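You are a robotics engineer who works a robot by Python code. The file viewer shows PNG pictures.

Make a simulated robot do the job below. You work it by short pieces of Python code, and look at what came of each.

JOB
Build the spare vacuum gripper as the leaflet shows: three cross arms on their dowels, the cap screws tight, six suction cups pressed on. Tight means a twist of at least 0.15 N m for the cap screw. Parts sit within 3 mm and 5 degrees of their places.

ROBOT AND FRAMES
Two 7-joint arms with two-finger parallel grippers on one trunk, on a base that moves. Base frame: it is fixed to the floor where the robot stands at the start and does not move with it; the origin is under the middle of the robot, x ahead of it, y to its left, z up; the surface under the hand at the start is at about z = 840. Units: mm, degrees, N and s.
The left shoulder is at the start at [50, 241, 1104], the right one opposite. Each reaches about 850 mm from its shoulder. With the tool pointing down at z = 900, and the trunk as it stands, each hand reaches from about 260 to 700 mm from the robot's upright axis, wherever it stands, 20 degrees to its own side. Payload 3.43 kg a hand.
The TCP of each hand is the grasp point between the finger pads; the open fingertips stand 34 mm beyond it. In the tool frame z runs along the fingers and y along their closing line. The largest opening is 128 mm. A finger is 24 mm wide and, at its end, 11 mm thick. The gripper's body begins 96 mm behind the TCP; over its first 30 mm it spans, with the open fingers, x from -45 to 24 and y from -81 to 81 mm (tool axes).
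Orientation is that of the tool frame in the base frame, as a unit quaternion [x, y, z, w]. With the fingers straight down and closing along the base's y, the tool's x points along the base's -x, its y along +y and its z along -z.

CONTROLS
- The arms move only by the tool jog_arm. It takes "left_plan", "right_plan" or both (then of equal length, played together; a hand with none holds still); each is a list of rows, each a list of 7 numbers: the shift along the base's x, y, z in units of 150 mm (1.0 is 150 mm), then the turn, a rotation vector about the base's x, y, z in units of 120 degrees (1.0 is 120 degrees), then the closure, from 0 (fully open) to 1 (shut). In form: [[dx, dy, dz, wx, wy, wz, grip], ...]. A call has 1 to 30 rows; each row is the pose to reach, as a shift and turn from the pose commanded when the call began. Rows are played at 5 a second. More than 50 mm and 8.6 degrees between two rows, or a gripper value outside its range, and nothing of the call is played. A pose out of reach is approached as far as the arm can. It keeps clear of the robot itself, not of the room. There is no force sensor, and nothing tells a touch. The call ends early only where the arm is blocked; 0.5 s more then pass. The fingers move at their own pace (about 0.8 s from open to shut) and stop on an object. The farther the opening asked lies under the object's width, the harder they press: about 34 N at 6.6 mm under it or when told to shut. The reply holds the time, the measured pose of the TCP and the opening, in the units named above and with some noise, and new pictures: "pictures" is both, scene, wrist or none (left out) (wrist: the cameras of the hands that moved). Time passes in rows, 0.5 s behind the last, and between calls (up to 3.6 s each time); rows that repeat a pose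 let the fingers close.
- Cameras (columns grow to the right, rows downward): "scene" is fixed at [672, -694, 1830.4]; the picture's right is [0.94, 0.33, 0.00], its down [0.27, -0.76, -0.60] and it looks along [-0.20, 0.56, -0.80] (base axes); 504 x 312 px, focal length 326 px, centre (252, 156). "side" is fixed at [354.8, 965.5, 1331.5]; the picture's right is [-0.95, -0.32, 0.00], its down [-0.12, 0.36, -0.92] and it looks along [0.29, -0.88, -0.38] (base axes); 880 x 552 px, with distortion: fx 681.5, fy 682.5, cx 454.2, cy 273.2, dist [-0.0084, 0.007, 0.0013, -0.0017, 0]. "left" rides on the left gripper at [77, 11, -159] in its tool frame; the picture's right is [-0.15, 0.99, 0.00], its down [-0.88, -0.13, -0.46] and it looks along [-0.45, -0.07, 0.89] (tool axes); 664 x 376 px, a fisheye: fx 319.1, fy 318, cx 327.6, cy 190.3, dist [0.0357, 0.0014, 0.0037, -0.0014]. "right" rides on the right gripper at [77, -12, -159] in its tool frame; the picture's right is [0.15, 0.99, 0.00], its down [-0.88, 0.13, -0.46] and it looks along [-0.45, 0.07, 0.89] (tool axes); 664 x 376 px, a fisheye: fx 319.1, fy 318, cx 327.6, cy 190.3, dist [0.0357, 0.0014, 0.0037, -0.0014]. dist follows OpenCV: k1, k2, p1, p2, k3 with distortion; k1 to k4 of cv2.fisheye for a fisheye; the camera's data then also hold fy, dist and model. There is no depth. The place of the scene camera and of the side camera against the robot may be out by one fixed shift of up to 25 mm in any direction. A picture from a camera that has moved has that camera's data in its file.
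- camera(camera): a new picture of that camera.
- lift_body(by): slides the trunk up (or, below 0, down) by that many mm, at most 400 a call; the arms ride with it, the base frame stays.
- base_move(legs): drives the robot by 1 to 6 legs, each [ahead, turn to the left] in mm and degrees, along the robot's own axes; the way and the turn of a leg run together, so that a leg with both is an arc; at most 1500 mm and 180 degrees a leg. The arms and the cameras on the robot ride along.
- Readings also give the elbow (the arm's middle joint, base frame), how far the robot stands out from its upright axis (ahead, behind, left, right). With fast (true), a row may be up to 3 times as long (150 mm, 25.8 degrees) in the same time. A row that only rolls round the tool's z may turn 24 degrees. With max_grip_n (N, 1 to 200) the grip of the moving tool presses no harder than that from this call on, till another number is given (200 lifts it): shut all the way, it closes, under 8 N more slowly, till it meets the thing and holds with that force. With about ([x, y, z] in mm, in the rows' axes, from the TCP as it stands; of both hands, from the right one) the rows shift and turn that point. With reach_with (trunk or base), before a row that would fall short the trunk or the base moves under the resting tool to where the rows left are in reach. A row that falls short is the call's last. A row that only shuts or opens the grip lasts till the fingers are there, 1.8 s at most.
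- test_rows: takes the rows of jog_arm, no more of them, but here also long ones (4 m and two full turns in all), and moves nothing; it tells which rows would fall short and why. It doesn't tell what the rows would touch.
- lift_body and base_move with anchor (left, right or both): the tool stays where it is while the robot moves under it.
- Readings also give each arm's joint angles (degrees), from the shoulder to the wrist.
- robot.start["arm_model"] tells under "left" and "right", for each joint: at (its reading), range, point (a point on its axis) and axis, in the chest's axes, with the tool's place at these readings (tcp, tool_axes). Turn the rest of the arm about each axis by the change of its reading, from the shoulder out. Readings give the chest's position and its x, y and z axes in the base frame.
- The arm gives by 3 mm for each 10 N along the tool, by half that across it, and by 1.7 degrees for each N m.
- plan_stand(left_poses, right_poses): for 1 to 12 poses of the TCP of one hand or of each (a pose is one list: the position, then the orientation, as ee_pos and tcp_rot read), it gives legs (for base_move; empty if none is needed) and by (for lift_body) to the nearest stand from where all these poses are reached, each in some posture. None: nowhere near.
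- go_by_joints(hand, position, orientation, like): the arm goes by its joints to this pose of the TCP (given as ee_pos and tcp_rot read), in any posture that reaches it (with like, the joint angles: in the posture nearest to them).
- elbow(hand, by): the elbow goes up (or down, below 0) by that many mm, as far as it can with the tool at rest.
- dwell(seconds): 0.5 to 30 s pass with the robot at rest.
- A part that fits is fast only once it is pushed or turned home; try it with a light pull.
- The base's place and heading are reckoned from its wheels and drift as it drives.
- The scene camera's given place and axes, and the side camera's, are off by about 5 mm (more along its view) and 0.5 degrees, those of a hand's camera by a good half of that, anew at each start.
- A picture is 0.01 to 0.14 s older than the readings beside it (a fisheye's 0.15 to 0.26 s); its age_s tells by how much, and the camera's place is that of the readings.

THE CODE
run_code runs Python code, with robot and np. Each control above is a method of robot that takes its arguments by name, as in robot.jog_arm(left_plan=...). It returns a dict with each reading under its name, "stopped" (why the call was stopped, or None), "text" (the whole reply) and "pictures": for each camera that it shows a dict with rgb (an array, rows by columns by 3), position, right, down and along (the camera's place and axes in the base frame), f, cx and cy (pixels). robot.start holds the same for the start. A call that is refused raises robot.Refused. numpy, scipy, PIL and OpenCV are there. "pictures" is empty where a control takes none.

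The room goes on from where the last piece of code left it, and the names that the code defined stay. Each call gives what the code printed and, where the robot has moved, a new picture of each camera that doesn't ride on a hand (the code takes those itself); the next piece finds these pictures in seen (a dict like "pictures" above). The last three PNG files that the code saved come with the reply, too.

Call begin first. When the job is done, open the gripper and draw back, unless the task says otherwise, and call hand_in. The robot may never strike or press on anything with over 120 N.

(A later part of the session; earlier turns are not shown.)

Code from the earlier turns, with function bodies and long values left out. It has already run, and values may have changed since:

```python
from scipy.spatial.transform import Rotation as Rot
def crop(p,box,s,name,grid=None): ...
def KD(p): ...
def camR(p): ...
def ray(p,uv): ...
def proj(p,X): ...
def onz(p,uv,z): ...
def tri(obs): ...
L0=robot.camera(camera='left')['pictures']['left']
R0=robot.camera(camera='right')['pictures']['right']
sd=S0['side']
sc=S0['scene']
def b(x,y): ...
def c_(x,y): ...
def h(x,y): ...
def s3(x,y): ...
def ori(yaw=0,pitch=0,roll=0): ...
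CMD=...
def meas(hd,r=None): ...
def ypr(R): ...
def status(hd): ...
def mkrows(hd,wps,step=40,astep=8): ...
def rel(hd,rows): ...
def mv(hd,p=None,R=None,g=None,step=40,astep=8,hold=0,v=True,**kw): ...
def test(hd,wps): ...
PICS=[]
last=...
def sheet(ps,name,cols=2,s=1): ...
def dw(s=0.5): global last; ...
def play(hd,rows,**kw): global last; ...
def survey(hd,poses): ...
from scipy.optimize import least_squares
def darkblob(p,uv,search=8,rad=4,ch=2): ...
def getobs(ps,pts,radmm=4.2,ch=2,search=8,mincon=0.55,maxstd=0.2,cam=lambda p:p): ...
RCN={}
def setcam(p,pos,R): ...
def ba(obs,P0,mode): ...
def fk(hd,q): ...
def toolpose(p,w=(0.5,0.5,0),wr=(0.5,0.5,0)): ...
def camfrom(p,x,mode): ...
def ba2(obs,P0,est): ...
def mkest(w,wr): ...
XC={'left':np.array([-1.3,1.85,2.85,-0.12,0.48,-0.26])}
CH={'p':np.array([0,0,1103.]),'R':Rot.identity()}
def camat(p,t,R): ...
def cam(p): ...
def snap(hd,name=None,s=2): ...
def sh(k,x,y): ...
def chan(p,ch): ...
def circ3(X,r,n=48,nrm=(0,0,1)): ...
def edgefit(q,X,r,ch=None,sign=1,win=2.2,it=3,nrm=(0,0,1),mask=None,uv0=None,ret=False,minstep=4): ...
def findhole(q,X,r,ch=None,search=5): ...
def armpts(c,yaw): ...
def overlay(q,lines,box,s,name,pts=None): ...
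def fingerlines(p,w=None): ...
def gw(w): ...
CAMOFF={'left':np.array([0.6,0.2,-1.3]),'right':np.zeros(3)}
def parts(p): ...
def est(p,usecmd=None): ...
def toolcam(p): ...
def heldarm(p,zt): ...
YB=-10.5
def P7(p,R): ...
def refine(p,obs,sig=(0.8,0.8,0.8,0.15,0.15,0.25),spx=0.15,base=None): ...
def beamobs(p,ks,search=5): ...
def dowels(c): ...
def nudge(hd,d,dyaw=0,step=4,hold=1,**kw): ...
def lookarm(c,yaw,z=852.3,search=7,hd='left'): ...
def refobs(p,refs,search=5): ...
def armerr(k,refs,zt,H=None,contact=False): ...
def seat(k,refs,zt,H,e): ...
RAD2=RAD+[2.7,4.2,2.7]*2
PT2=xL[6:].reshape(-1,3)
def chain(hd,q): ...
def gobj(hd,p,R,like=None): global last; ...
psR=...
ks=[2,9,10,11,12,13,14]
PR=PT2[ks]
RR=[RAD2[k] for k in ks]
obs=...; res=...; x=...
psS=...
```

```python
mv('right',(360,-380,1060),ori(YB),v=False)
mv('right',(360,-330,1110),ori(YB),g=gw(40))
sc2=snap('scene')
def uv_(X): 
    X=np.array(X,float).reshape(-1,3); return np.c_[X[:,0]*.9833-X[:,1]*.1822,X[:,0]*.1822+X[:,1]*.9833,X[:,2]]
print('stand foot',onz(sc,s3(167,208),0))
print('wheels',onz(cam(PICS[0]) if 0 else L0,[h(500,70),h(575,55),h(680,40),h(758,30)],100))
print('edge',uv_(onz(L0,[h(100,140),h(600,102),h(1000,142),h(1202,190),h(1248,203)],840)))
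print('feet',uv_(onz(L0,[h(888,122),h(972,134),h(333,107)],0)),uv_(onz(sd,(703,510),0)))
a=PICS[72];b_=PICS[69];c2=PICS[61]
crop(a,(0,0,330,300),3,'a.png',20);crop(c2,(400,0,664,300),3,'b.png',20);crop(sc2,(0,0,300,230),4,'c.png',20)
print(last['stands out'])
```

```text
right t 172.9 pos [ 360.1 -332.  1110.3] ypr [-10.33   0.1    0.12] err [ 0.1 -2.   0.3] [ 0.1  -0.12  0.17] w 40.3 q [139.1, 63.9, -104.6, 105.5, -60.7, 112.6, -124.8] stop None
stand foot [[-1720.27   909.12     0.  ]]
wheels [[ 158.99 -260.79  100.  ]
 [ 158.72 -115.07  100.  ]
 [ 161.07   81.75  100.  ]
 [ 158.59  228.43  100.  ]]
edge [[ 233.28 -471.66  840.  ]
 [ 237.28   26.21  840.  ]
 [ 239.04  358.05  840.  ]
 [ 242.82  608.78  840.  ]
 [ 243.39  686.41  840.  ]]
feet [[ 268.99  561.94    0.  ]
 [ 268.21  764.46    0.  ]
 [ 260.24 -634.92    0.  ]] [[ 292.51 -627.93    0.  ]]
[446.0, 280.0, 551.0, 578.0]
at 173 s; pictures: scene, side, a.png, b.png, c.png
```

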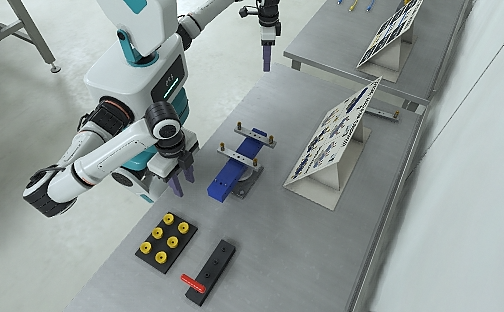

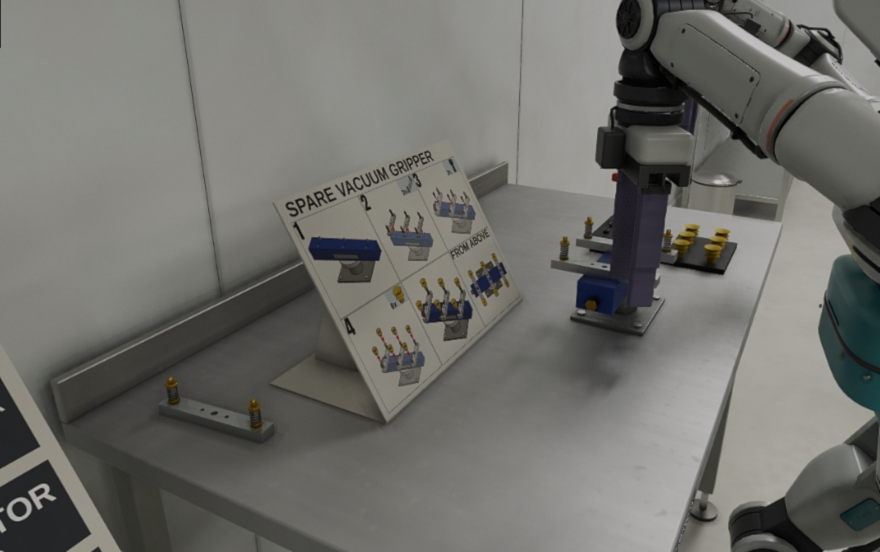

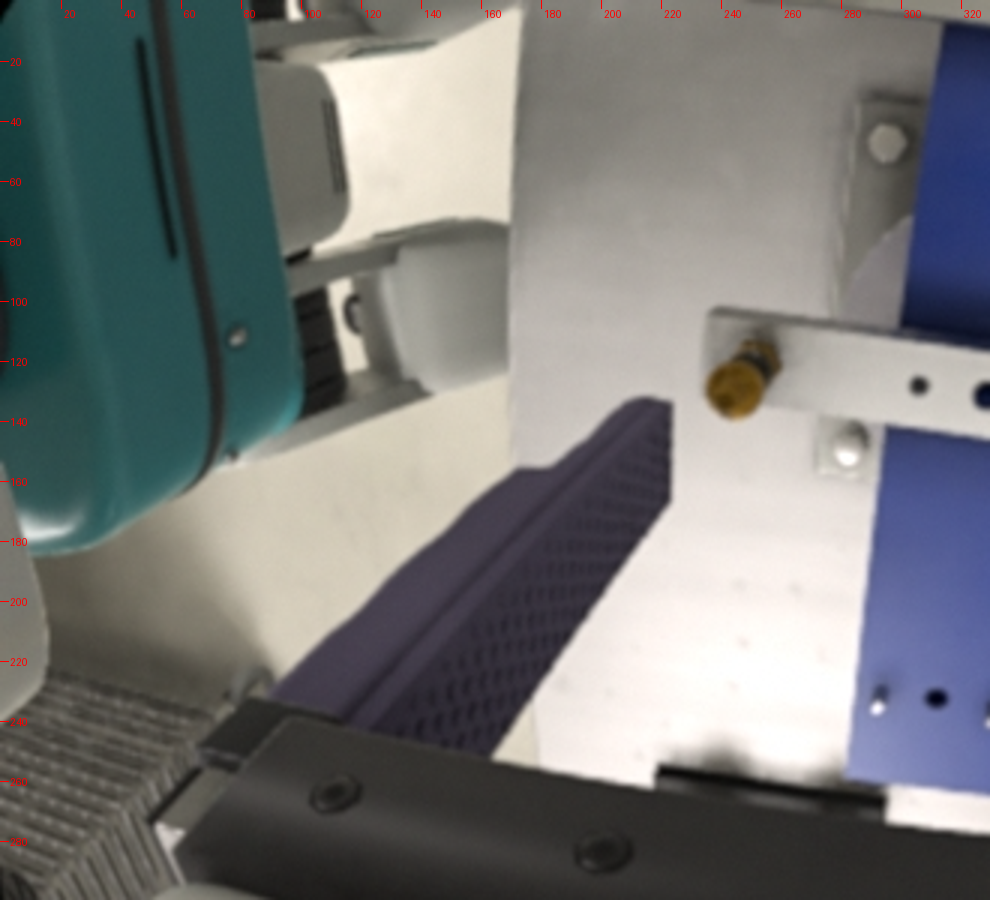

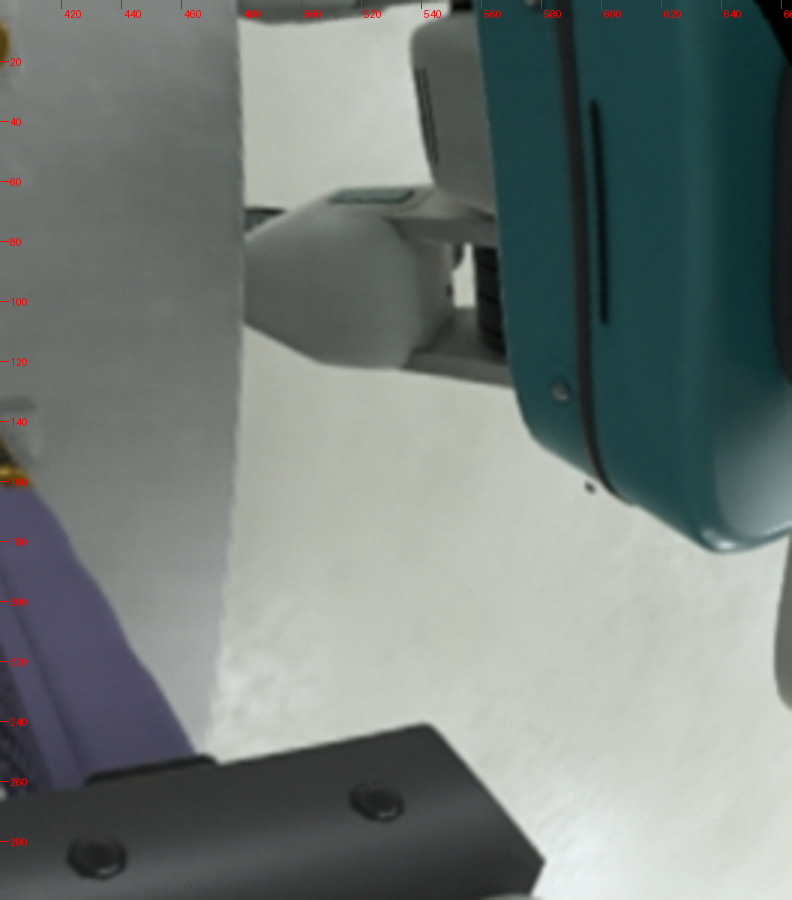

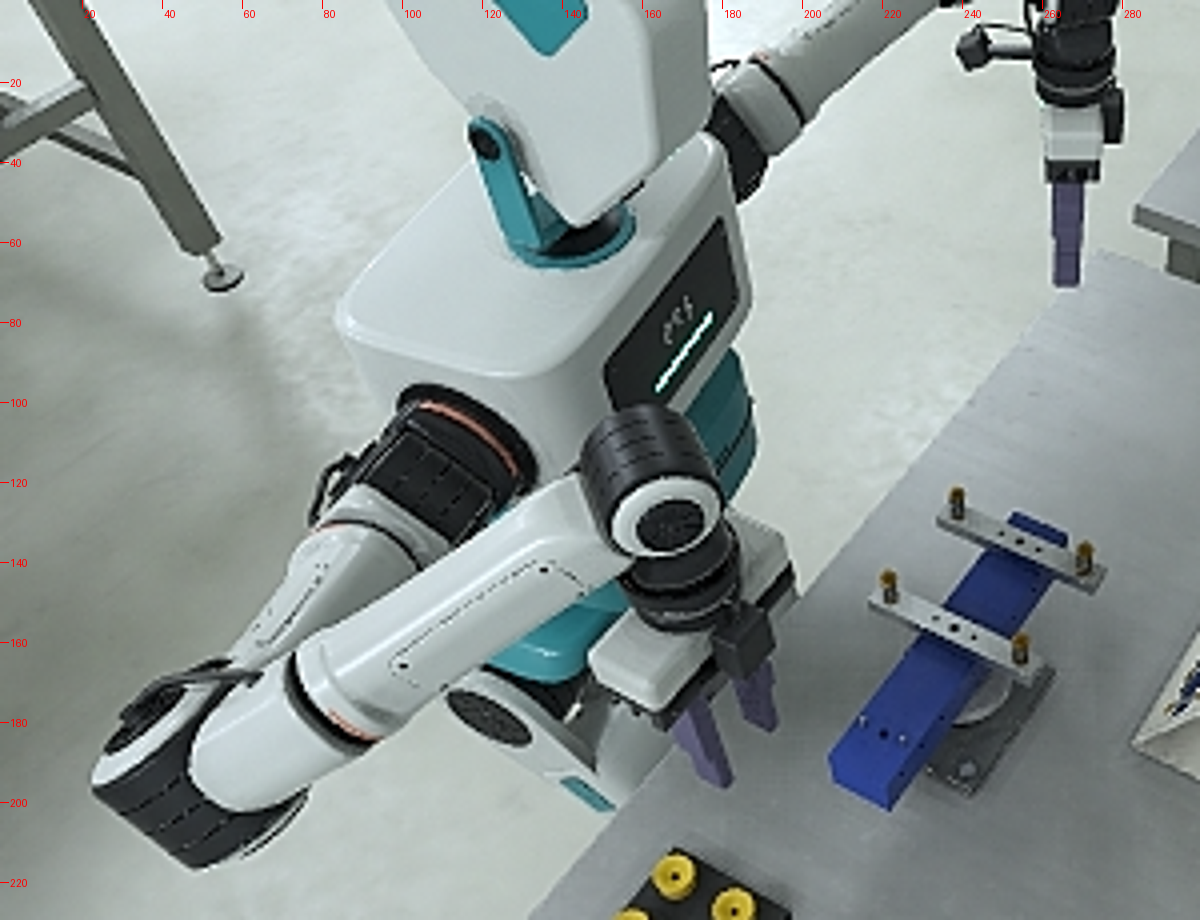

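```python
qa=cam(a);qc=cam(c2)
def mir(o,d): return o*[1,-1,1],d*[1,-1,1]
def tri_r(rs):
    A=np.zeros((3,3));b_=np.zeros(3)
    for o,d in rs:
        M=np.eye(3)-np.outer(d,d);A+=M;b_+=M@o
    X=np.linalg.solve(A,b_); return X,[np.linalg.norm(np.cross(X-o,d)) for o,d in rs]
print('screw',tri_r([(qa['position'],ray(qa,(79,112))[0]),mir(qc['position'],ray(qc,(587,129))[0])]))
print('side screw',tri_r([(qa['position'],ray(qa,(77,152))[0]),mir(qc['position'],ray(qc,(596,162))[0])]))
print('slot end',tri_r([(qa['position'],ray(qa,(57,85))[0]),mir(qc['position'],ray(qc,(601,107))[0])]))
print('corner sil',tri_r([(qa['position'],ray(qa,(15,184))[0]),mir(qc['position'],ray(qc,(640,183))[0])]))
print('belt sil',tri_r([(qa['position'],ray(qa,(64,162))[0]),mir(qc['position'],ray(qc,(609,167))[0])]))
for q_,uv in((qa,[(15,184),(64,162),(99,135)]),(qc,[(640,183),(609,167),(577,145)])):
    for d in ray(q_,uv):
        o=q_['position']; tt=-(o[:2]@d[:2])/(d[:2]@d[:2]); print('nearest to axis',o+tt*d,np.linalg.norm((o+tt*d)[:2]))
ps_=snap('side');crop(ps_,(680,180,880,552),3,'a.png',20)
```

```text
screw (array([125.91, -81.11, 890.79]), [np.float64(0.44787282418646057), np.float64(0.44787282418648394)])
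side screw (array([ 110.31, -130.41,  896.27]), [np.float64(1.1777594054131146), np.float64(1.1777594054130491)])
slot end (array([133.18, -41.23, 924.42]), [np.float64(0.9856319683111254), np.float64(0.9856319683112504)])
corner sil (array([ 104.46, -124.17,  986.48]), [np.float64(12.260333066516448), np.float64(12.260333066516166)])
belt sil (array([  93.17, -138.19,  907.13]), [np.float64(2.0256887209005163), np.float64(2.025688720900605)])
nearest to axis [  40.19 -143.24  959.04] 148.7726253654256
nearest to axis [  47.04 -152.22  868.49] 159.32147468963436
nearest to axis [  41.01 -144.37  766.79] 150.07707320396867
nearest to axis [ 94.26 132.91 963.82] 162.94069723484537
nearest to axis [ 98.21 135.32 909.12] 167.2003634735673
nearest to axis [ 95.   133.38 833.81] 163.75385190880465
at 173 s; pictures: a.png
```

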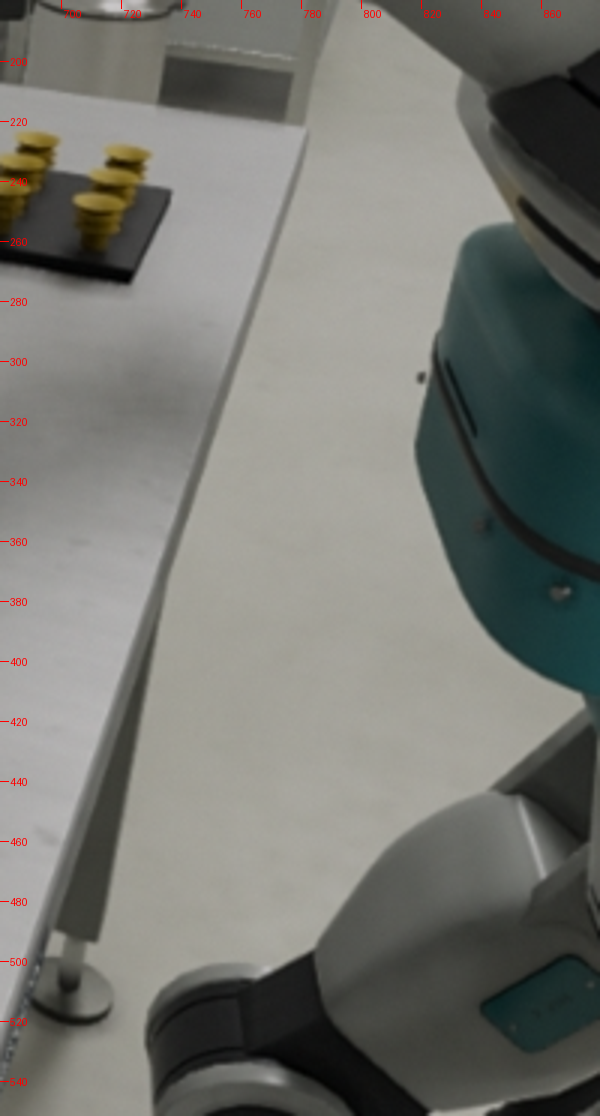

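```python
def resync(hd):
    t,R=meas(hd); tf,Rf=fk(hd,last[hd+'_joint angles']); cp=CH['p'].copy();cp[2]=last['chest position'][2]
    tf=CH['R'].apply(tf)+cp;Rf=CH['R']*Rf
    CMD[hd][0]=(t+tf)/2;CMD[hd][1]=Rot.concatenate([R,Rf]).mean()
def drive(legs):
    global last
    last=robot.base_move(legs=legs); print(last['text'])
    dw(0.6)
    CH['p']=np.array(last['chest position'],float); ax=np.array(last['chest axes']); CH['R']=Rot.from_euler('z',np.arctan2(ax[0,1],ax[0,0]))
    for hd in('left','right'): resync(hd)
mv('left',(380,260,1100),ori(40),v=False)
drive([[0,79.5],[300,0]])
```

```text
time: 179.5
left_ee_pos: [-136.5, 708.4, 1101.0]
left_tcp_rot: [0.865, -0.502, -0.001, -0.001]
left_gripper_width: 60.4
left_joint angles: [126.6, 54.3, -92.5, 105.8, -61.2, 109.8, -84.0]
left_elbow: [-384.5, 582.3, 1223.6]
right_ee_pos: [440.9, 586.7, 1109.8]
right_tcp_rot: [-0.57, 0.822, 0.001, 0.0]
right_gripper_width: 40.3
right_joint angles: [139.0, 64.0, -104.5, 105.6, -60.7, 112.6, -124.8]
right_elbow: [583.0, 352.0, 1220.6]
trunk travel left (down, up): [-280.0, 122.0]
robot x, y, heading: [51.4, 290.4, 80.0]
stands out: [439.0, 280.0, 544.0, 578.0]
chest position: [52.6, 290.9, 1108.9]
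chest axes: [[0.1755, 0.9845, 0.0005], [-0.9845, 0.1755, 0.0], [-0.0001, -0.0005, 1.0]]
at 180 s; pictures: scene, side
```

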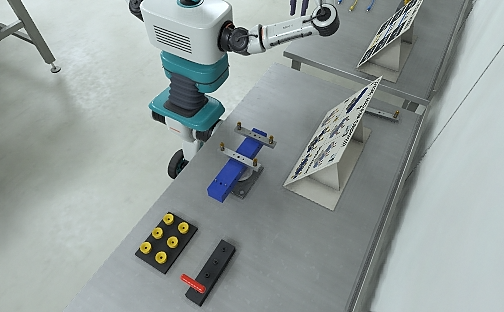

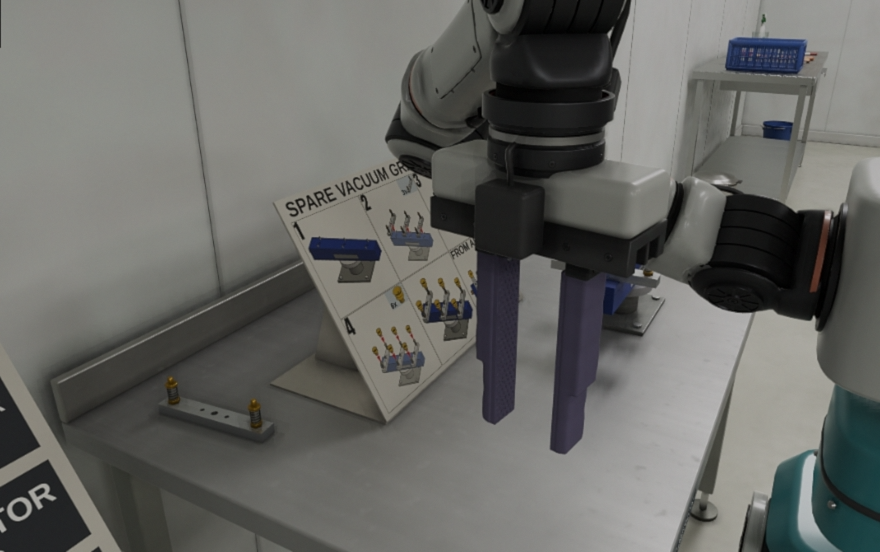

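```python
drive([[0,-138]])
test('left',[((560,350,1080),ori(-10)),((700,480,1060),ori(3)),((800,440,1000),ori(3)),((865,388,940),ori(3)),((865,388,877),ori(3))])
```

```text
time: 186.1
left_ee_pos: [468.9, 96.6, 1099.5]
left_tcp_rot: [0.168, 0.986, 0.0, 0.003]
left_gripper_width: 60.4
left_joint angles: [126.6, 54.3, -92.4, 105.9, -61.2, 109.8, -83.9]
left_elbow: [574.2, 355.8, 1223.1]
right_ee_pos: [-47.7, -187.4, 1108.9]
right_tcp_rot: [0.572, 0.82, 0.001, 0.001]
right_gripper_width: 40.3
right_joint angles: [139.0, 64.1, -104.4, 105.6, -60.8, 112.6, -124.8]
right_elbow: [-309.1, -104.2, 1220.9]
trunk travel left (down, up): [-280.0, 122.0]
robot x, y, heading: [53.0, 290.3, -59.3]
stands out: [439.0, 280.0, 544.0, 578.0]
chest position: [51.8, 289.6, 1107.0]
chest axes: [[0.5104, -0.8599, 0.0], [0.8599, 0.5104, 0.0], [-0.0001, 0.0, 1.0]]
left hand would fall short: row 1, 2, 3, 4, 5 (row 1: joint 1, 6 at its end (1 is at the shoulder); short by 124.0 mm and 4.0 degrees; another posture of the arm reaches the last pose; with reach_with the robot looks for a place from which the rows are in reach)
at 187 s; pictures: scene, side
```

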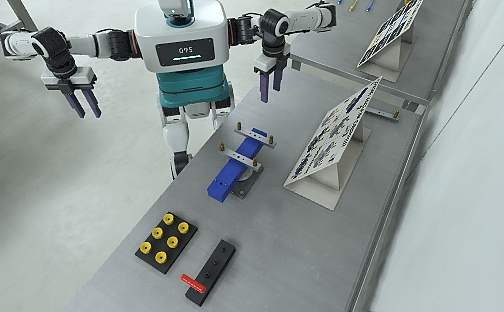

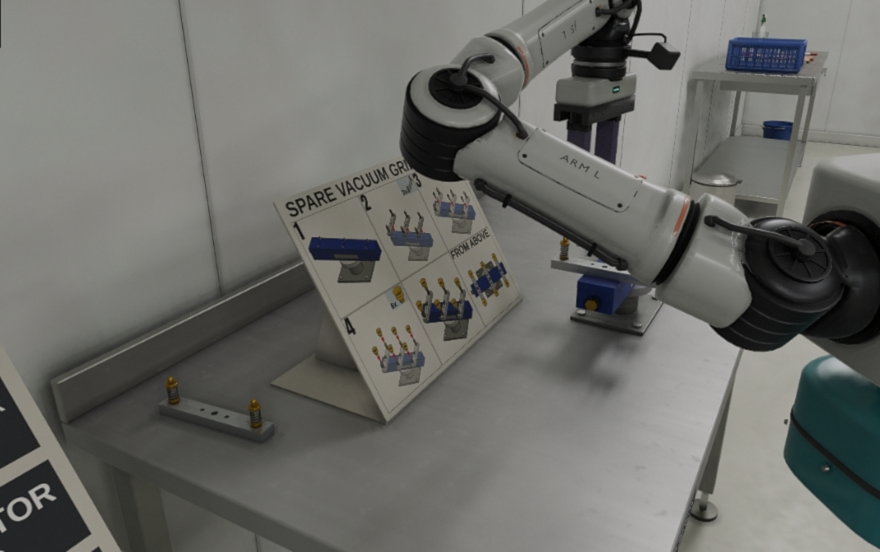

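```python
test('left',[((600,170,1060),ori(-10)),((690,390,1040),ori(3)),((740,470,1020),ori(3)),((820,440,980),ori(3)),((865,388,940),ori(3)),((865,388,877),ori(3))])
test('left',[((600,170,1040),ori(-10)),((690,390,990),ori(3)),((740,470,960),ori(3)),((820,440,950),ori(3)),((865,388,940),ori(3)),((865,388,877),ori(3))])
```

```text
left hand would fall short: row 2, 3, 4, 5, 6 (row 2: joint 1, 6 at its end (1 is at the shoulder); short by 155.0 mm and 9.0 degrees; another posture of the arm reaches the last pose; with reach_with the robot looks for a place from which the rows are in reach)
left hand would fall short: row 2, 3, 4, 5 (row 2: joint 6 at its end (1 is at the shoulder); short by 153.0 mm and 8.0 degrees; another posture of the arm reaches the last pose; with reach_with the robot looks for a place from which the rows are in reach)
at 187 s; pictures: scene, side
```

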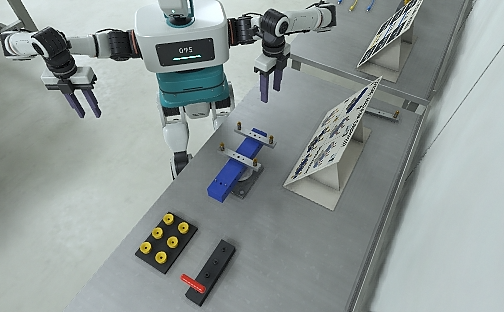

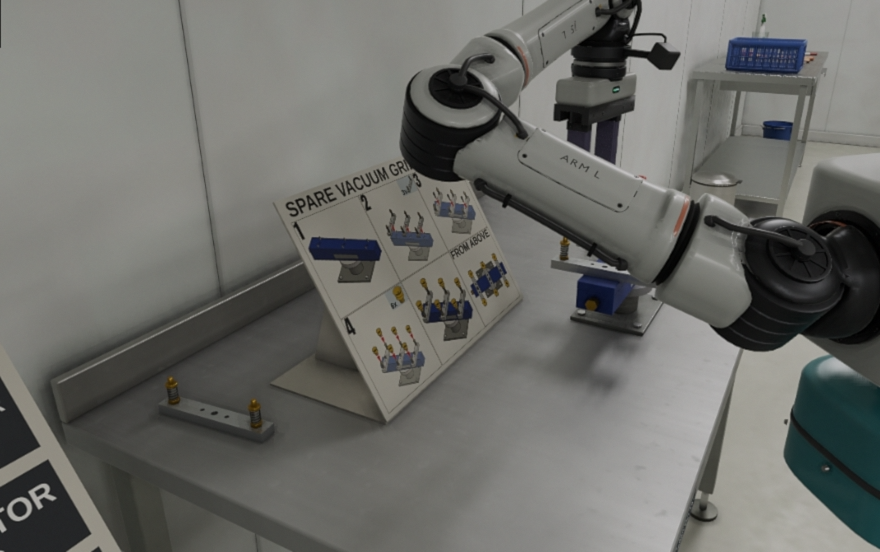

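```python
def ik_all(hd,p,R,n=60,dz=0,seed=0):
    m=robot.start['arm_model'][hd]; rg=np.array(m['range']); cp=CH['p']+[0,0,dz]
    pl=CH['R'].inv().apply(np.array(p,float)-cp); Rl=CH['R'].inv()*R; rs=np.random.RandomState(seed); out=[]
    def f(q):
        t,Rq=fk(hd,q); return np.r_[t-pl,(Rq*Rl.inv()).as_rotvec()*300]
    for i in range(n):
        s=least_squares(f,rg[:,0]+rs.rand(7)*(rg[:,1]-rg[:,0]),bounds=(rg[:,0],rg[:,1]),max_nfev=40)
        if np.abs(s.fun).max()<1: out.append((s.x,CH['R'].apply(chain(hd,s.x)[3])+cp))
    return out
import time
t0=time.time()
for p_ in [(690,390,990),(865,388,877)]:
    print(p_)
    for q_,el in sorted(ik_all('left',p_,ori(3),16),key=lambda s:s[0][0]): print('  ',np.round(q_),np.round(el))
print(time.time()-t0)
```

```text
(690, 390, 990)
   [  6. 147. -51. 100. 150. -61.  24.] [ 434.  477. 1358.]
   [  25.  134.  -46.  100.  -52.   74. -140.] [ 448.  553. 1297.]
   [ 51. 119. -48. 100. 109. -93.  50.] [ 472.  597. 1206.]
   [  71.  113.  -57.  100.  100. -104.   53.] [ 488.  600. 1151.]
   [  89.   16.   67.  100.  -93. -113.  -54.] [ 522.  169. 1110.]
   [  95.   14.   71.  100.  -98. -107.  -53.] [ 514.  163. 1137.]
   [ 97.  13.  73. 100.  80. 104. 127.] [ 510.  160. 1152.]
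   [ 104.   11.   77.  100. -105.  -97.  -51.] [ 501.  160. 1182.]
(865, 388, 877)
   [ 68.  82. -59.  44.  81. -94.  23.] [ 577.  473. 1094.]
   [113.  44. 120.  44.  43.  74. 166.] [ 581.  316. 1182.]
   [ 120.   47.  129.   44. -152.  -71.   -9.] [ 580.  336. 1196.]
4.841489315032959
at 187 s; pictures: none, as the robot has not moved
```

```python
def lift(by,**kw):
    global last
    last=robot.lift_body(by=by,**kw); dw(0.6)
    for hd in('left','right'): resync(hd)
    print(last['chest position'],last['trunk travel left (down, up)'],last['stopped'])
lift(90)
mv('left',(560,170,1060),ori(-10))
mv('left',(600,230,1010),ori(-5))
print(last['left_elbow'])
last=robot.elbow(hand='left',by=-(last['left_elbow'][2]-1200));status('left');print(last['left_elbow'])
test('left',[((690,400,990),ori(3)),((740,470,960),ori(3)),((820,440,950),ori(3)),((865,388,940),ori(3)),((865,388,877),ori(3))])
```

```text
[53.0, 290.3, 1196.5] [-370.0, 32.0] None
left t 190.9 pos [ 560.7  167.4 1061. ] ypr [-10.1   -0.11  -0.01] err [ 0.7 -2.6  1. ] [ 0.01  0.11 -0.1 ] w 60.4 q [116.0, 78.5, -99.7, 116.4, -78.2, 101.9, -92.3] stop None
left t 192.0 pos [ 598.5  225.4 1009.8] ypr [-5.16  0.23  0.01] err [-1.5 -4.6 -0.2] [-0.01 -0.23 -0.16] w 60.4 q [111.3, 91.9, -101.4, 118.2, -86.1, 99.0, -99.2] stop None
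[556.3, 521.5, 1198.6]
left t 192.4 pos [ 598.3  225.5 1009.7] ypr [-5.16  0.22  0.12] err [-1.7 -4.5 -0.3] [ 0.1  -0.23 -0.16] w 60.4 q [111.3, 91.9, -101.5, 118.2, -86.2, 99.0, -99.1] stop None
[558.2, 515.3, 1197.6]
every row is in reach
at 192 s; pictures: scene, side
```

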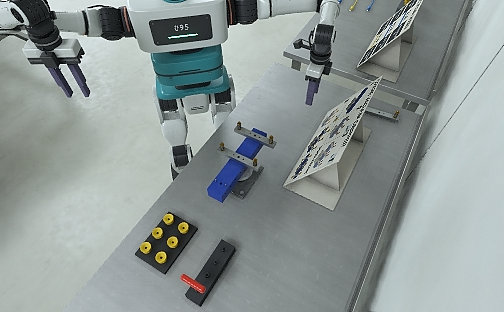

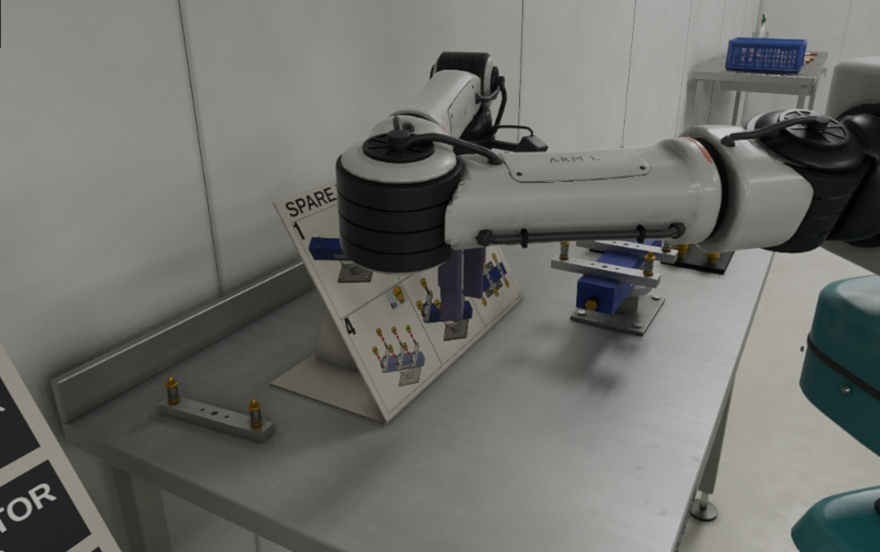

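```python
print(uv_(onz(sc,[s3(1070,203),s3(1187,246)],840)))
mv('left',(680,410,1000),ori(3),step=30)
mv('left',(750,455,990),ori(3),step=30,hold=1);dw(0.6)
p1=snap('left')
mv('left',(820,445,975),ori(3),step=25,hold=1);dw(0.6)
p2=snap('left');print(last['left_elbow'])
sheet([p1,p2],'a.png',1,2)
```

```text
[[584.91 781.32 840.  ]
 [773.3  772.05 840.  ]]
left t 194.3 pos [680.1 407.7 998.2] ypr [ 2.75 -0.24 -0.34] err [ 0.1 -2.3 -1.8] [-0.35  0.22 -0.25] w 60.4 q [99.5, 116.0, -87.7, 106.0, -90.7, 101.4, -128.1] stop None
left t 195.4 pos [748.5 453.9 989.8] ypr [ 2.75 -0.23 -0.22] err [-1.5 -1.1 -0.2] [-0.24  0.22 -0.25] w 60.4 q [100.6, 111.6, -90.9, 86.2, -94.3, 98.8, -143.6] stop None
left t 197.1 pos [818.6 445.  974.8] ypr [ 2.86 -0.12 -0.11] err [-1.4  0.  -0.2] [-0.12  0.11 -0.14] w 60.4 q [98.0, 98.3, -93.8, 63.3, -92.7, 93.3, -153.0] stop None
[538.1, 550.0, 1193.7]
at 198 s; pictures: scene, side, a.png
```

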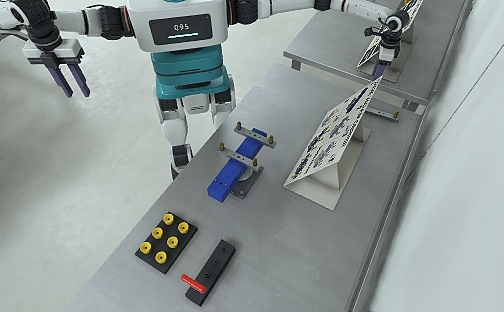

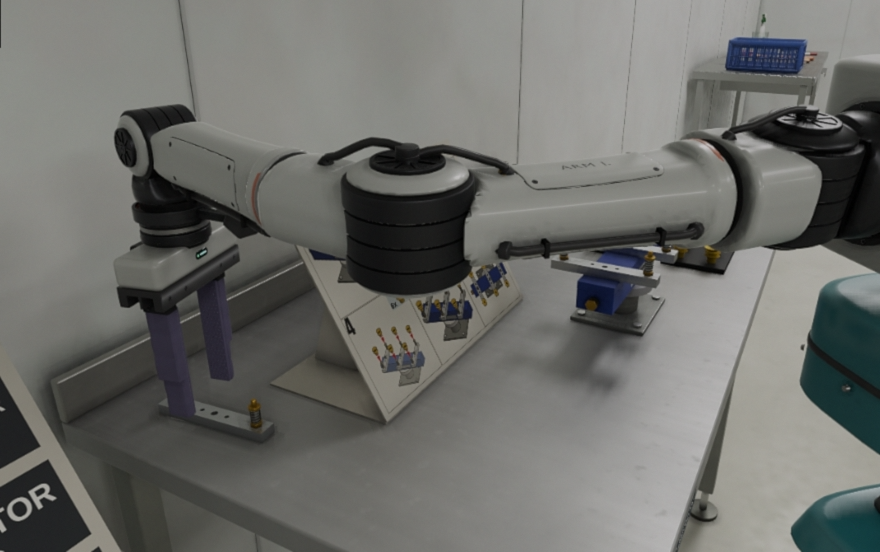

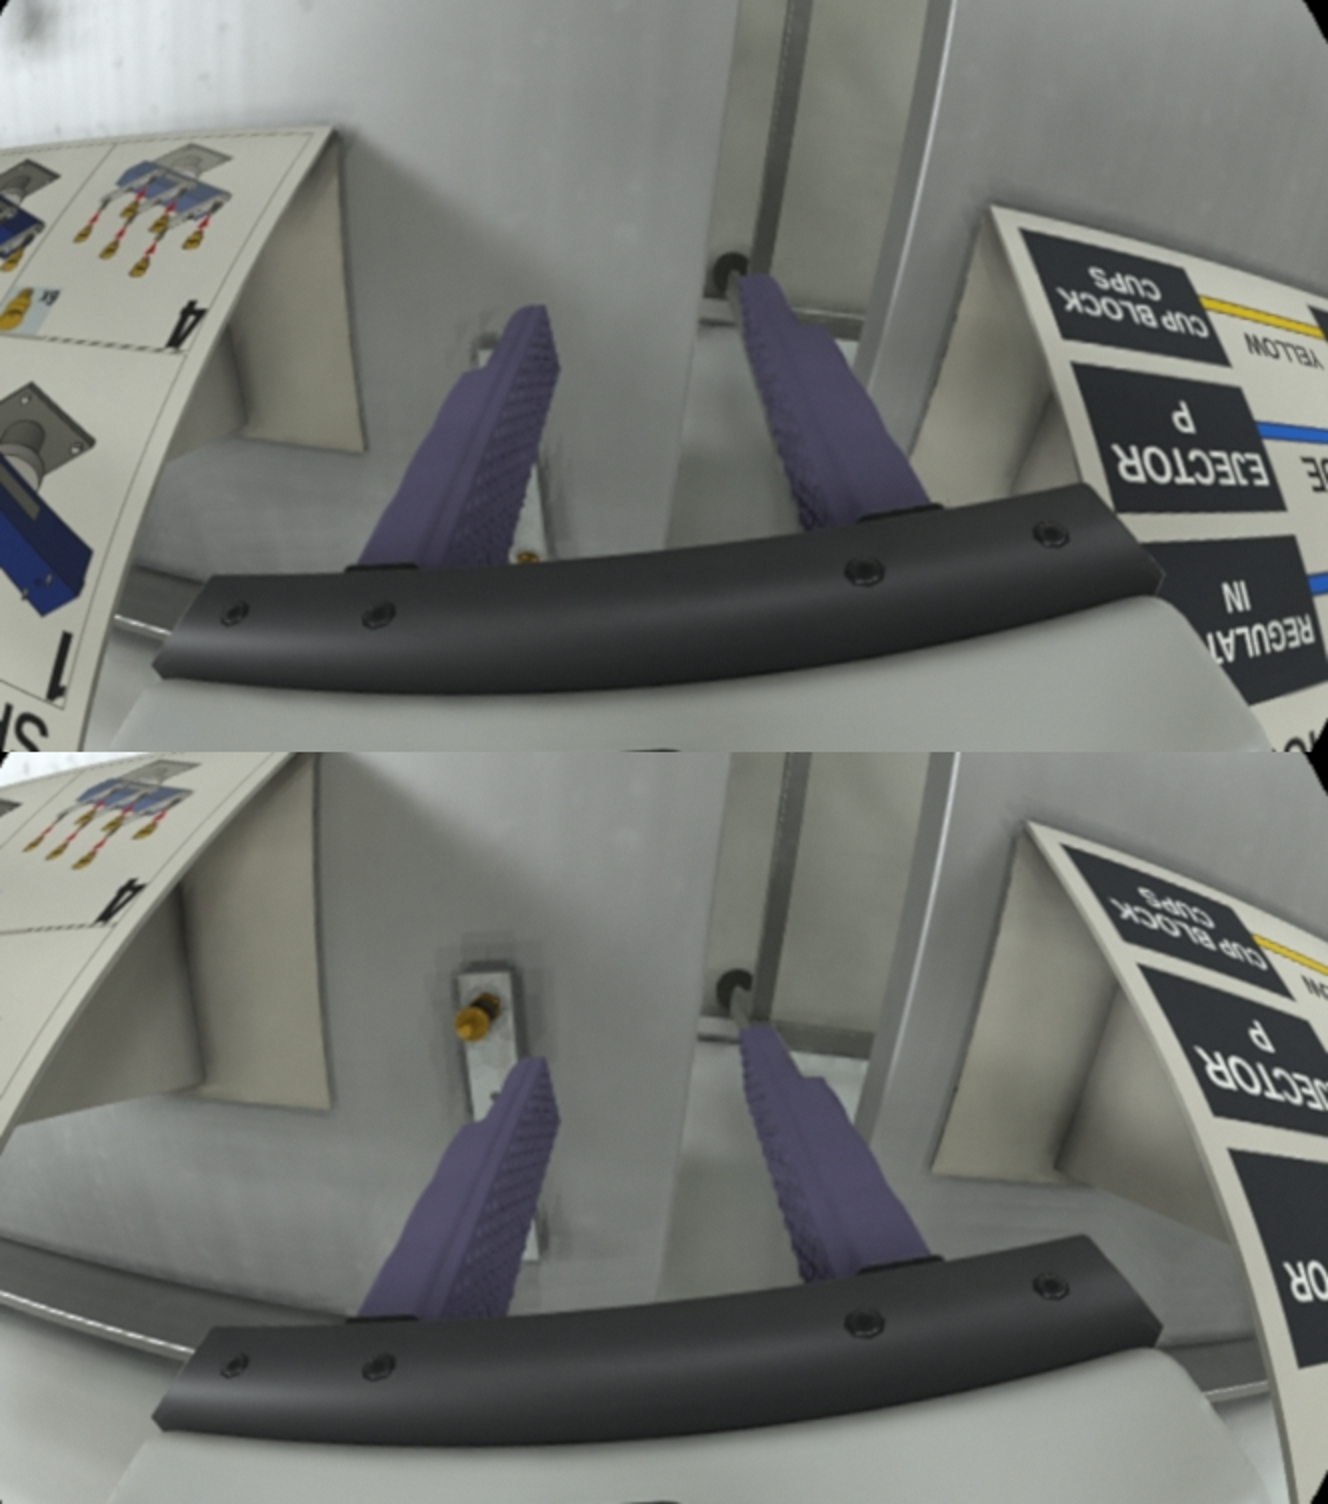

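```python
q1,q2=cam(p1),cam(p2)
print('leaflet base',onz(q1,[h(332,128),h(364,450)],841),onz(q2,[h(330,1107-752)],841))
print('arm near end',onz(q2,[h(458,977-752),h(511,971-752),h(496,1096-752),h(537,1258-752)],852.6))
print(uv_(onz(q1,[h(332,128),h(364,450)],841)))
```

```text
leaflet base [[672.26 302.66 841.  ]
 [859.63 268.14 841.  ]] [[859.1  267.72 841.  ]]
arm near end [[797.35 360.23 852.6 ]
 [797.84 385.35 852.6 ]
 [857.92 367.04 852.6 ]
 [957.69 369.13 852.6 ]]
[[605.89 420.09 841.  ]
 [796.42 420.28 841.  ]]
at 198 s; pictures: none, as the robot has not moved
```

```python
test('left',[((870,385,955),ori(-5.5)),((877,365,940),ori(-5.5)),((877,365,877),ori(-5.5))])
mv('left',(868,390,955),ori(-3),g=gw(45),step=20)
mv('left',(877,366,940),ori(-5.5),step=15,hold=1);dw(0.6)
p,c,yw=lookarm((877,365),-5.5,852.6)
overlay(cam(p),fingerlines(p),(0,0,664,376),2,'a.png')
print(last['left_elbow'],last['chest position'])
```

```text
every row is in reach
left t 198.9 pos [869.3 391.  953.7] ypr [-2.98 -0.34 -0.01] err [ 1.3  1.  -1.3] [0.01 0.34 0.02] w 45.3 q [92.7, 81.6, -96.4, 41.6, -86.8, 88.1, -164.0] stop None
left t 199.7 pos [877.2 365.2 939.8] ypr [-5.39 -0.11 -0.01] err [ 0.2 -0.8 -0.2] [0.01 0.11 0.11] w 45.3 q [89.3, 76.2, -96.6, 35.7, -84.2, 85.8, -167.0] stop None
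  arm centre [876.67 364.96 852.6 ] yaw -5.23 pitch 38.14
[587.1, 442.2, 1197.8] [52.2, 291.3, 1200.7]
at 200 s; pictures: scene, side, a.png
```

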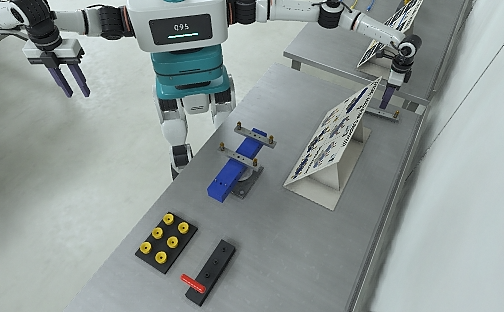

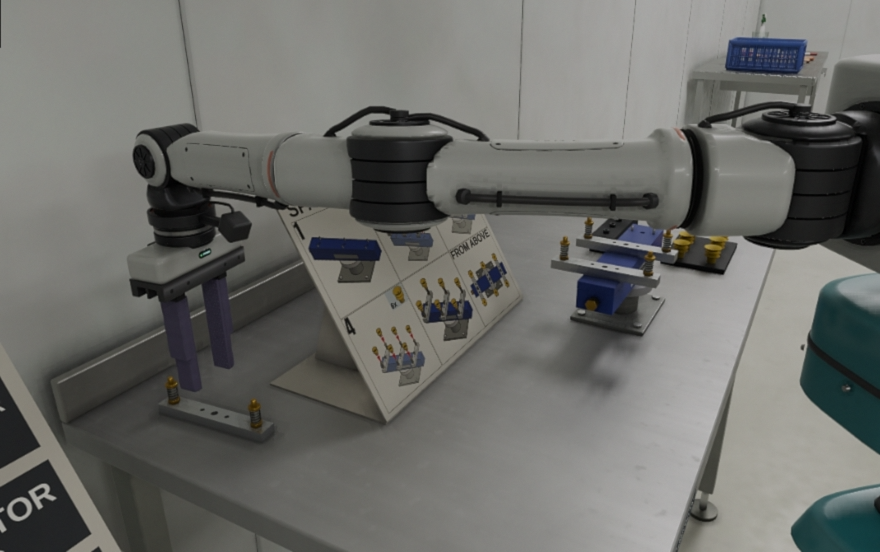

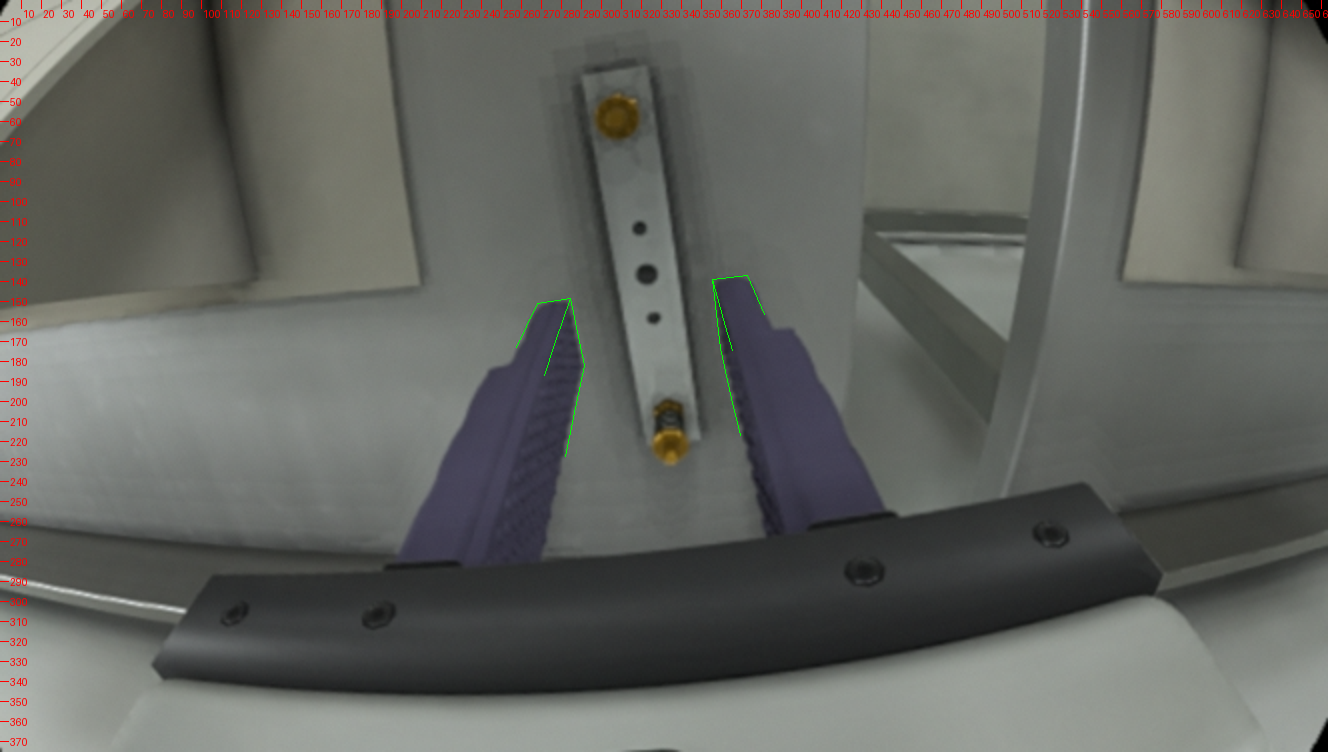

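```python
assert mv('left',(876.7,365,877.3),ori(-5.3),step=12,hold=1);dw(0.5)
pre,c,yw=lookarm((876.7,365),-5.3,852.6)
assert np.linalg.norm(c[:2]-[876.7,365])<2.5
zt=est(pre)[0][2]-852.6; print(zt,heldarm(pre,zt))
mv('left',g=1.0,hold=3); dw(0.5)
p=snap('left'); H=heldarm(p,zt); print(H)
mv('left',CMD['left'][0]+[0,0,20],step=8,v=False)
assert mv('left',(868,390,955),ori(-3),step=20,v=False)
assert mv('left',(820,445,975),ori(3),step=25,v=False)
assert mv('left',(750,455,990),ori(3),step=30)
```

```text
left t 202.1 pos [876.  364.9 877.7] ypr [-5.39 -0.11 -0.01] err [-0.7 -0.1  0.4] [ 0.01  0.11 -0.09] w 45.3 q [77.6, 73.4, -96.5, 32.0, -76.0, 77.5, -169.0] stop None
  arm centre [877.28 365.55 852.6 ] yaw -5.27 pitch 38.33
25.193985760471946 [[ 17.51   0.53  25.19]
 [ -1.72   0.57  25.19]
 [-20.88   0.63  25.19]]
left t 203.9 pos [876.  365.1 877.8] ypr [-5.39 -0.11 -0.01] err [-0.7  0.1  0.5] [ 0.01  0.11 -0.09] w 23.4 q [77.6, 73.5, -96.5, 32.1, -76.0, 77.5, -169.0] stop None
[[ 17.57  -0.08  25.19]
 [ -1.63  -0.06  25.19]
 [-20.79  -0.01  25.19]]
left t 209.1 pos [750.2 453.1 989.4] ypr [2.86 0.12 0.11] err [ 0.2 -1.9 -0.6] [ 0.12 -0.11 -0.14] w 23.4 q [92.2, 111.5, -85.8, 86.3, -91.3, 96.1, -143.2] stop None
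at 209 s; pictures: scene, side
```

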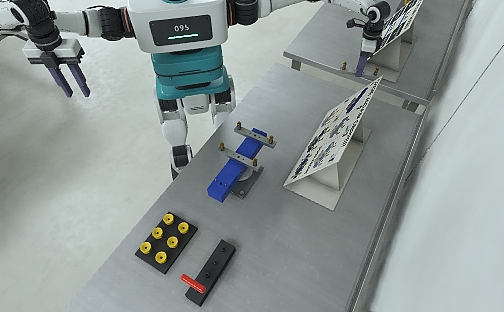

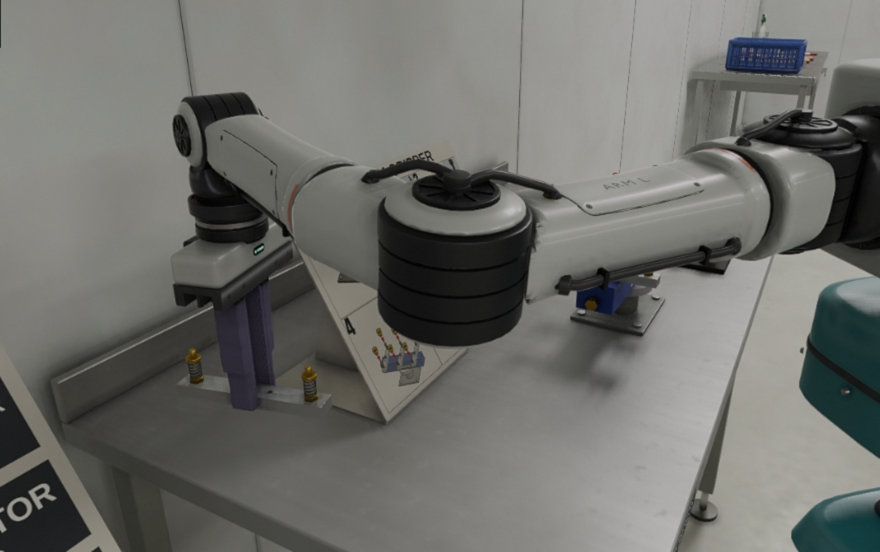

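```python
assert mv('left',(680,410,1000),ori(3),step=30,v=False)
assert mv('left',(590,220,1030),ori(-5),step=30,v=False)
assert mv('left',(530,130,1080),ori(-10),step=30,v=False)
assert mv('left',(460,70,1110),ori(-10),step=30)
print(onz(qa,[(84,226),(10,225),(55,300)],0),onz(cam(PICS[59]),[(630,243)],0) )
print(onz(R0,[h(5,200),h(205,265)],0))
pr=snap('right','a.png')
print(last['stands out'],last['left_elbow'])
```

```text
left t 215.4 pos [ 460.8   68.4 1108.4] ypr [-9.87  0.09  0.24] err [ 0.8 -1.6 -1.6] [ 0.22 -0.13  0.13] w 23.4 q [106.7, 52.9, -81.8, 110.5, -72.4, 106.4, -69.7] stop None
[[ -948.09  -837.33     0.  ]
 [-1709.3   -854.01     0.  ]
 [-1655.6  -1522.81     0.  ]] [[-1114.65 -1662.33     0.  ]]
[[  591.71 -2284.15     0.  ]
 [  747.89 -1451.44     0.  ]]
[464.0, 280.0, 541.0, 577.0] [585.3, 325.4, 1257.4]
at 215 s; pictures: scene, side, a.png
```

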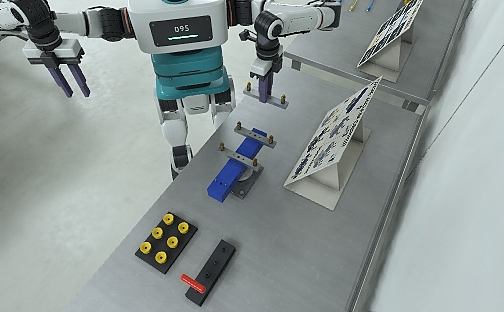

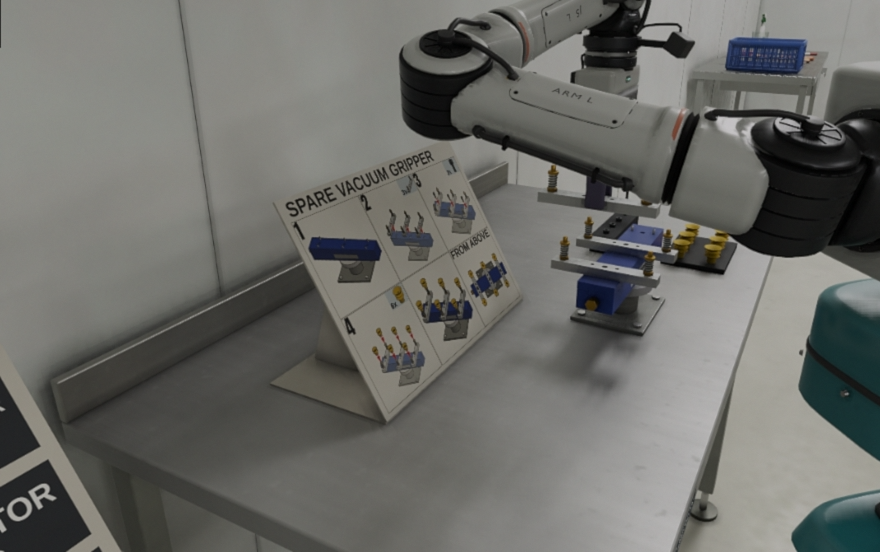

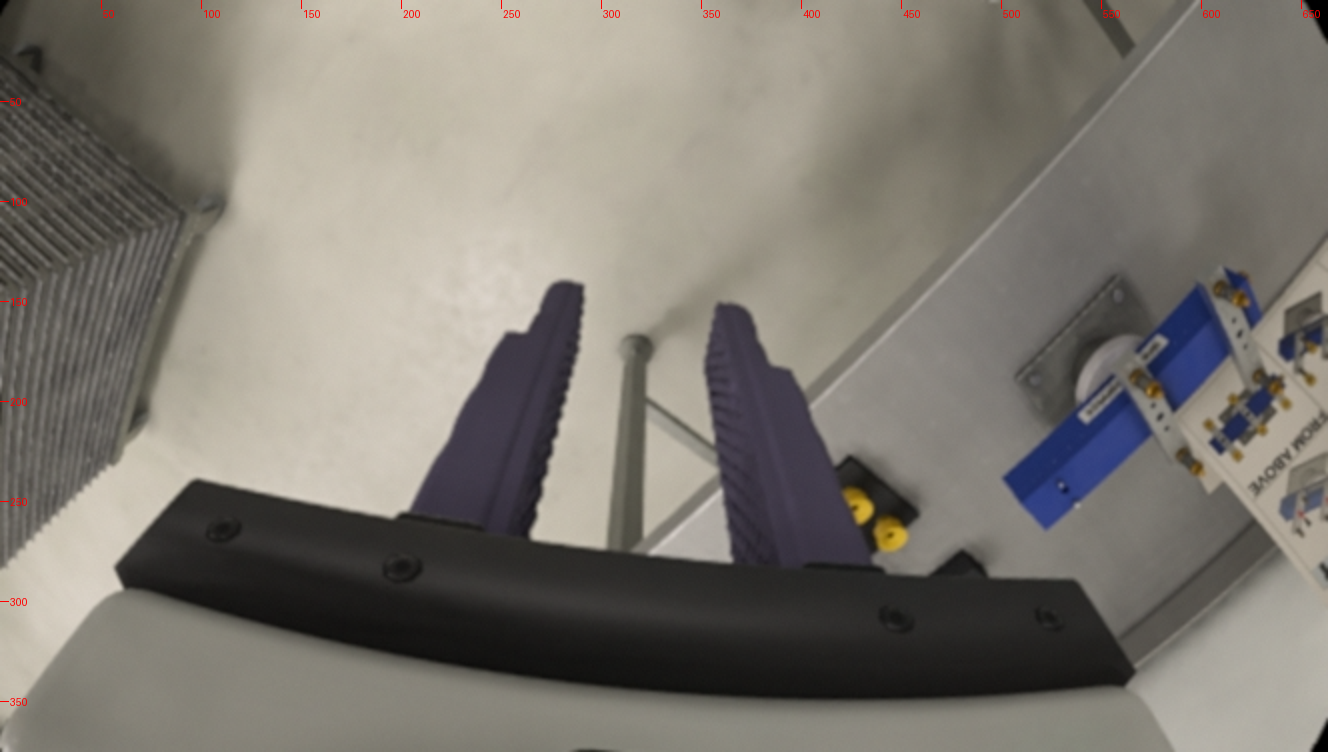

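```python
drive([[0,-41.2],[310,0],[0,65]])
p=snap('left','a.png');print(heldarm(p,zt))
```

```text
time: 222.2
left_ee_pos: [457.7, -52.5, 1108.1]
left_tcp_rot: [-0.12, 0.993, 0.002, 0.0]
left_gripper_width: 23.4
left_joint angles: [106.5, 53.1, -81.6, 110.6, -72.5, 106.5, -69.8]
left_elbow: [471.3, 231.0, 1256.1]
right_ee_pos: [95.6, -492.7, 1199.9]
right_tcp_rot: [0.391, 0.92, 0.001, 0.0]
right_gripper_width: 40.3
right_joint angles: [139.5, 63.8, -104.5, 105.0, -60.4, 113.1, -124.9]
right_elbow: [-172.8, -517.4, 1309.1]
trunk travel left (down, up): [-365.0, 36.0]
robot x, y, heading: [-8.0, -17.3, -35.8]
stands out: [464.0, 280.0, 541.0, 577.0]
chest position: [-5.1, -13.6, 1193.9]
chest axes: [[0.8131, -0.5821, -0.0001], [0.5821, 0.8131, 0.0002], [-0.0001, -0.0002, 1.0]]
no hole 19
no hole 0
[[   nan    nan    nan]
 [   nan    nan    nan]
 [-20.79  -0.08  25.19]]
at 223 s; pictures: scene, side, a.png
```

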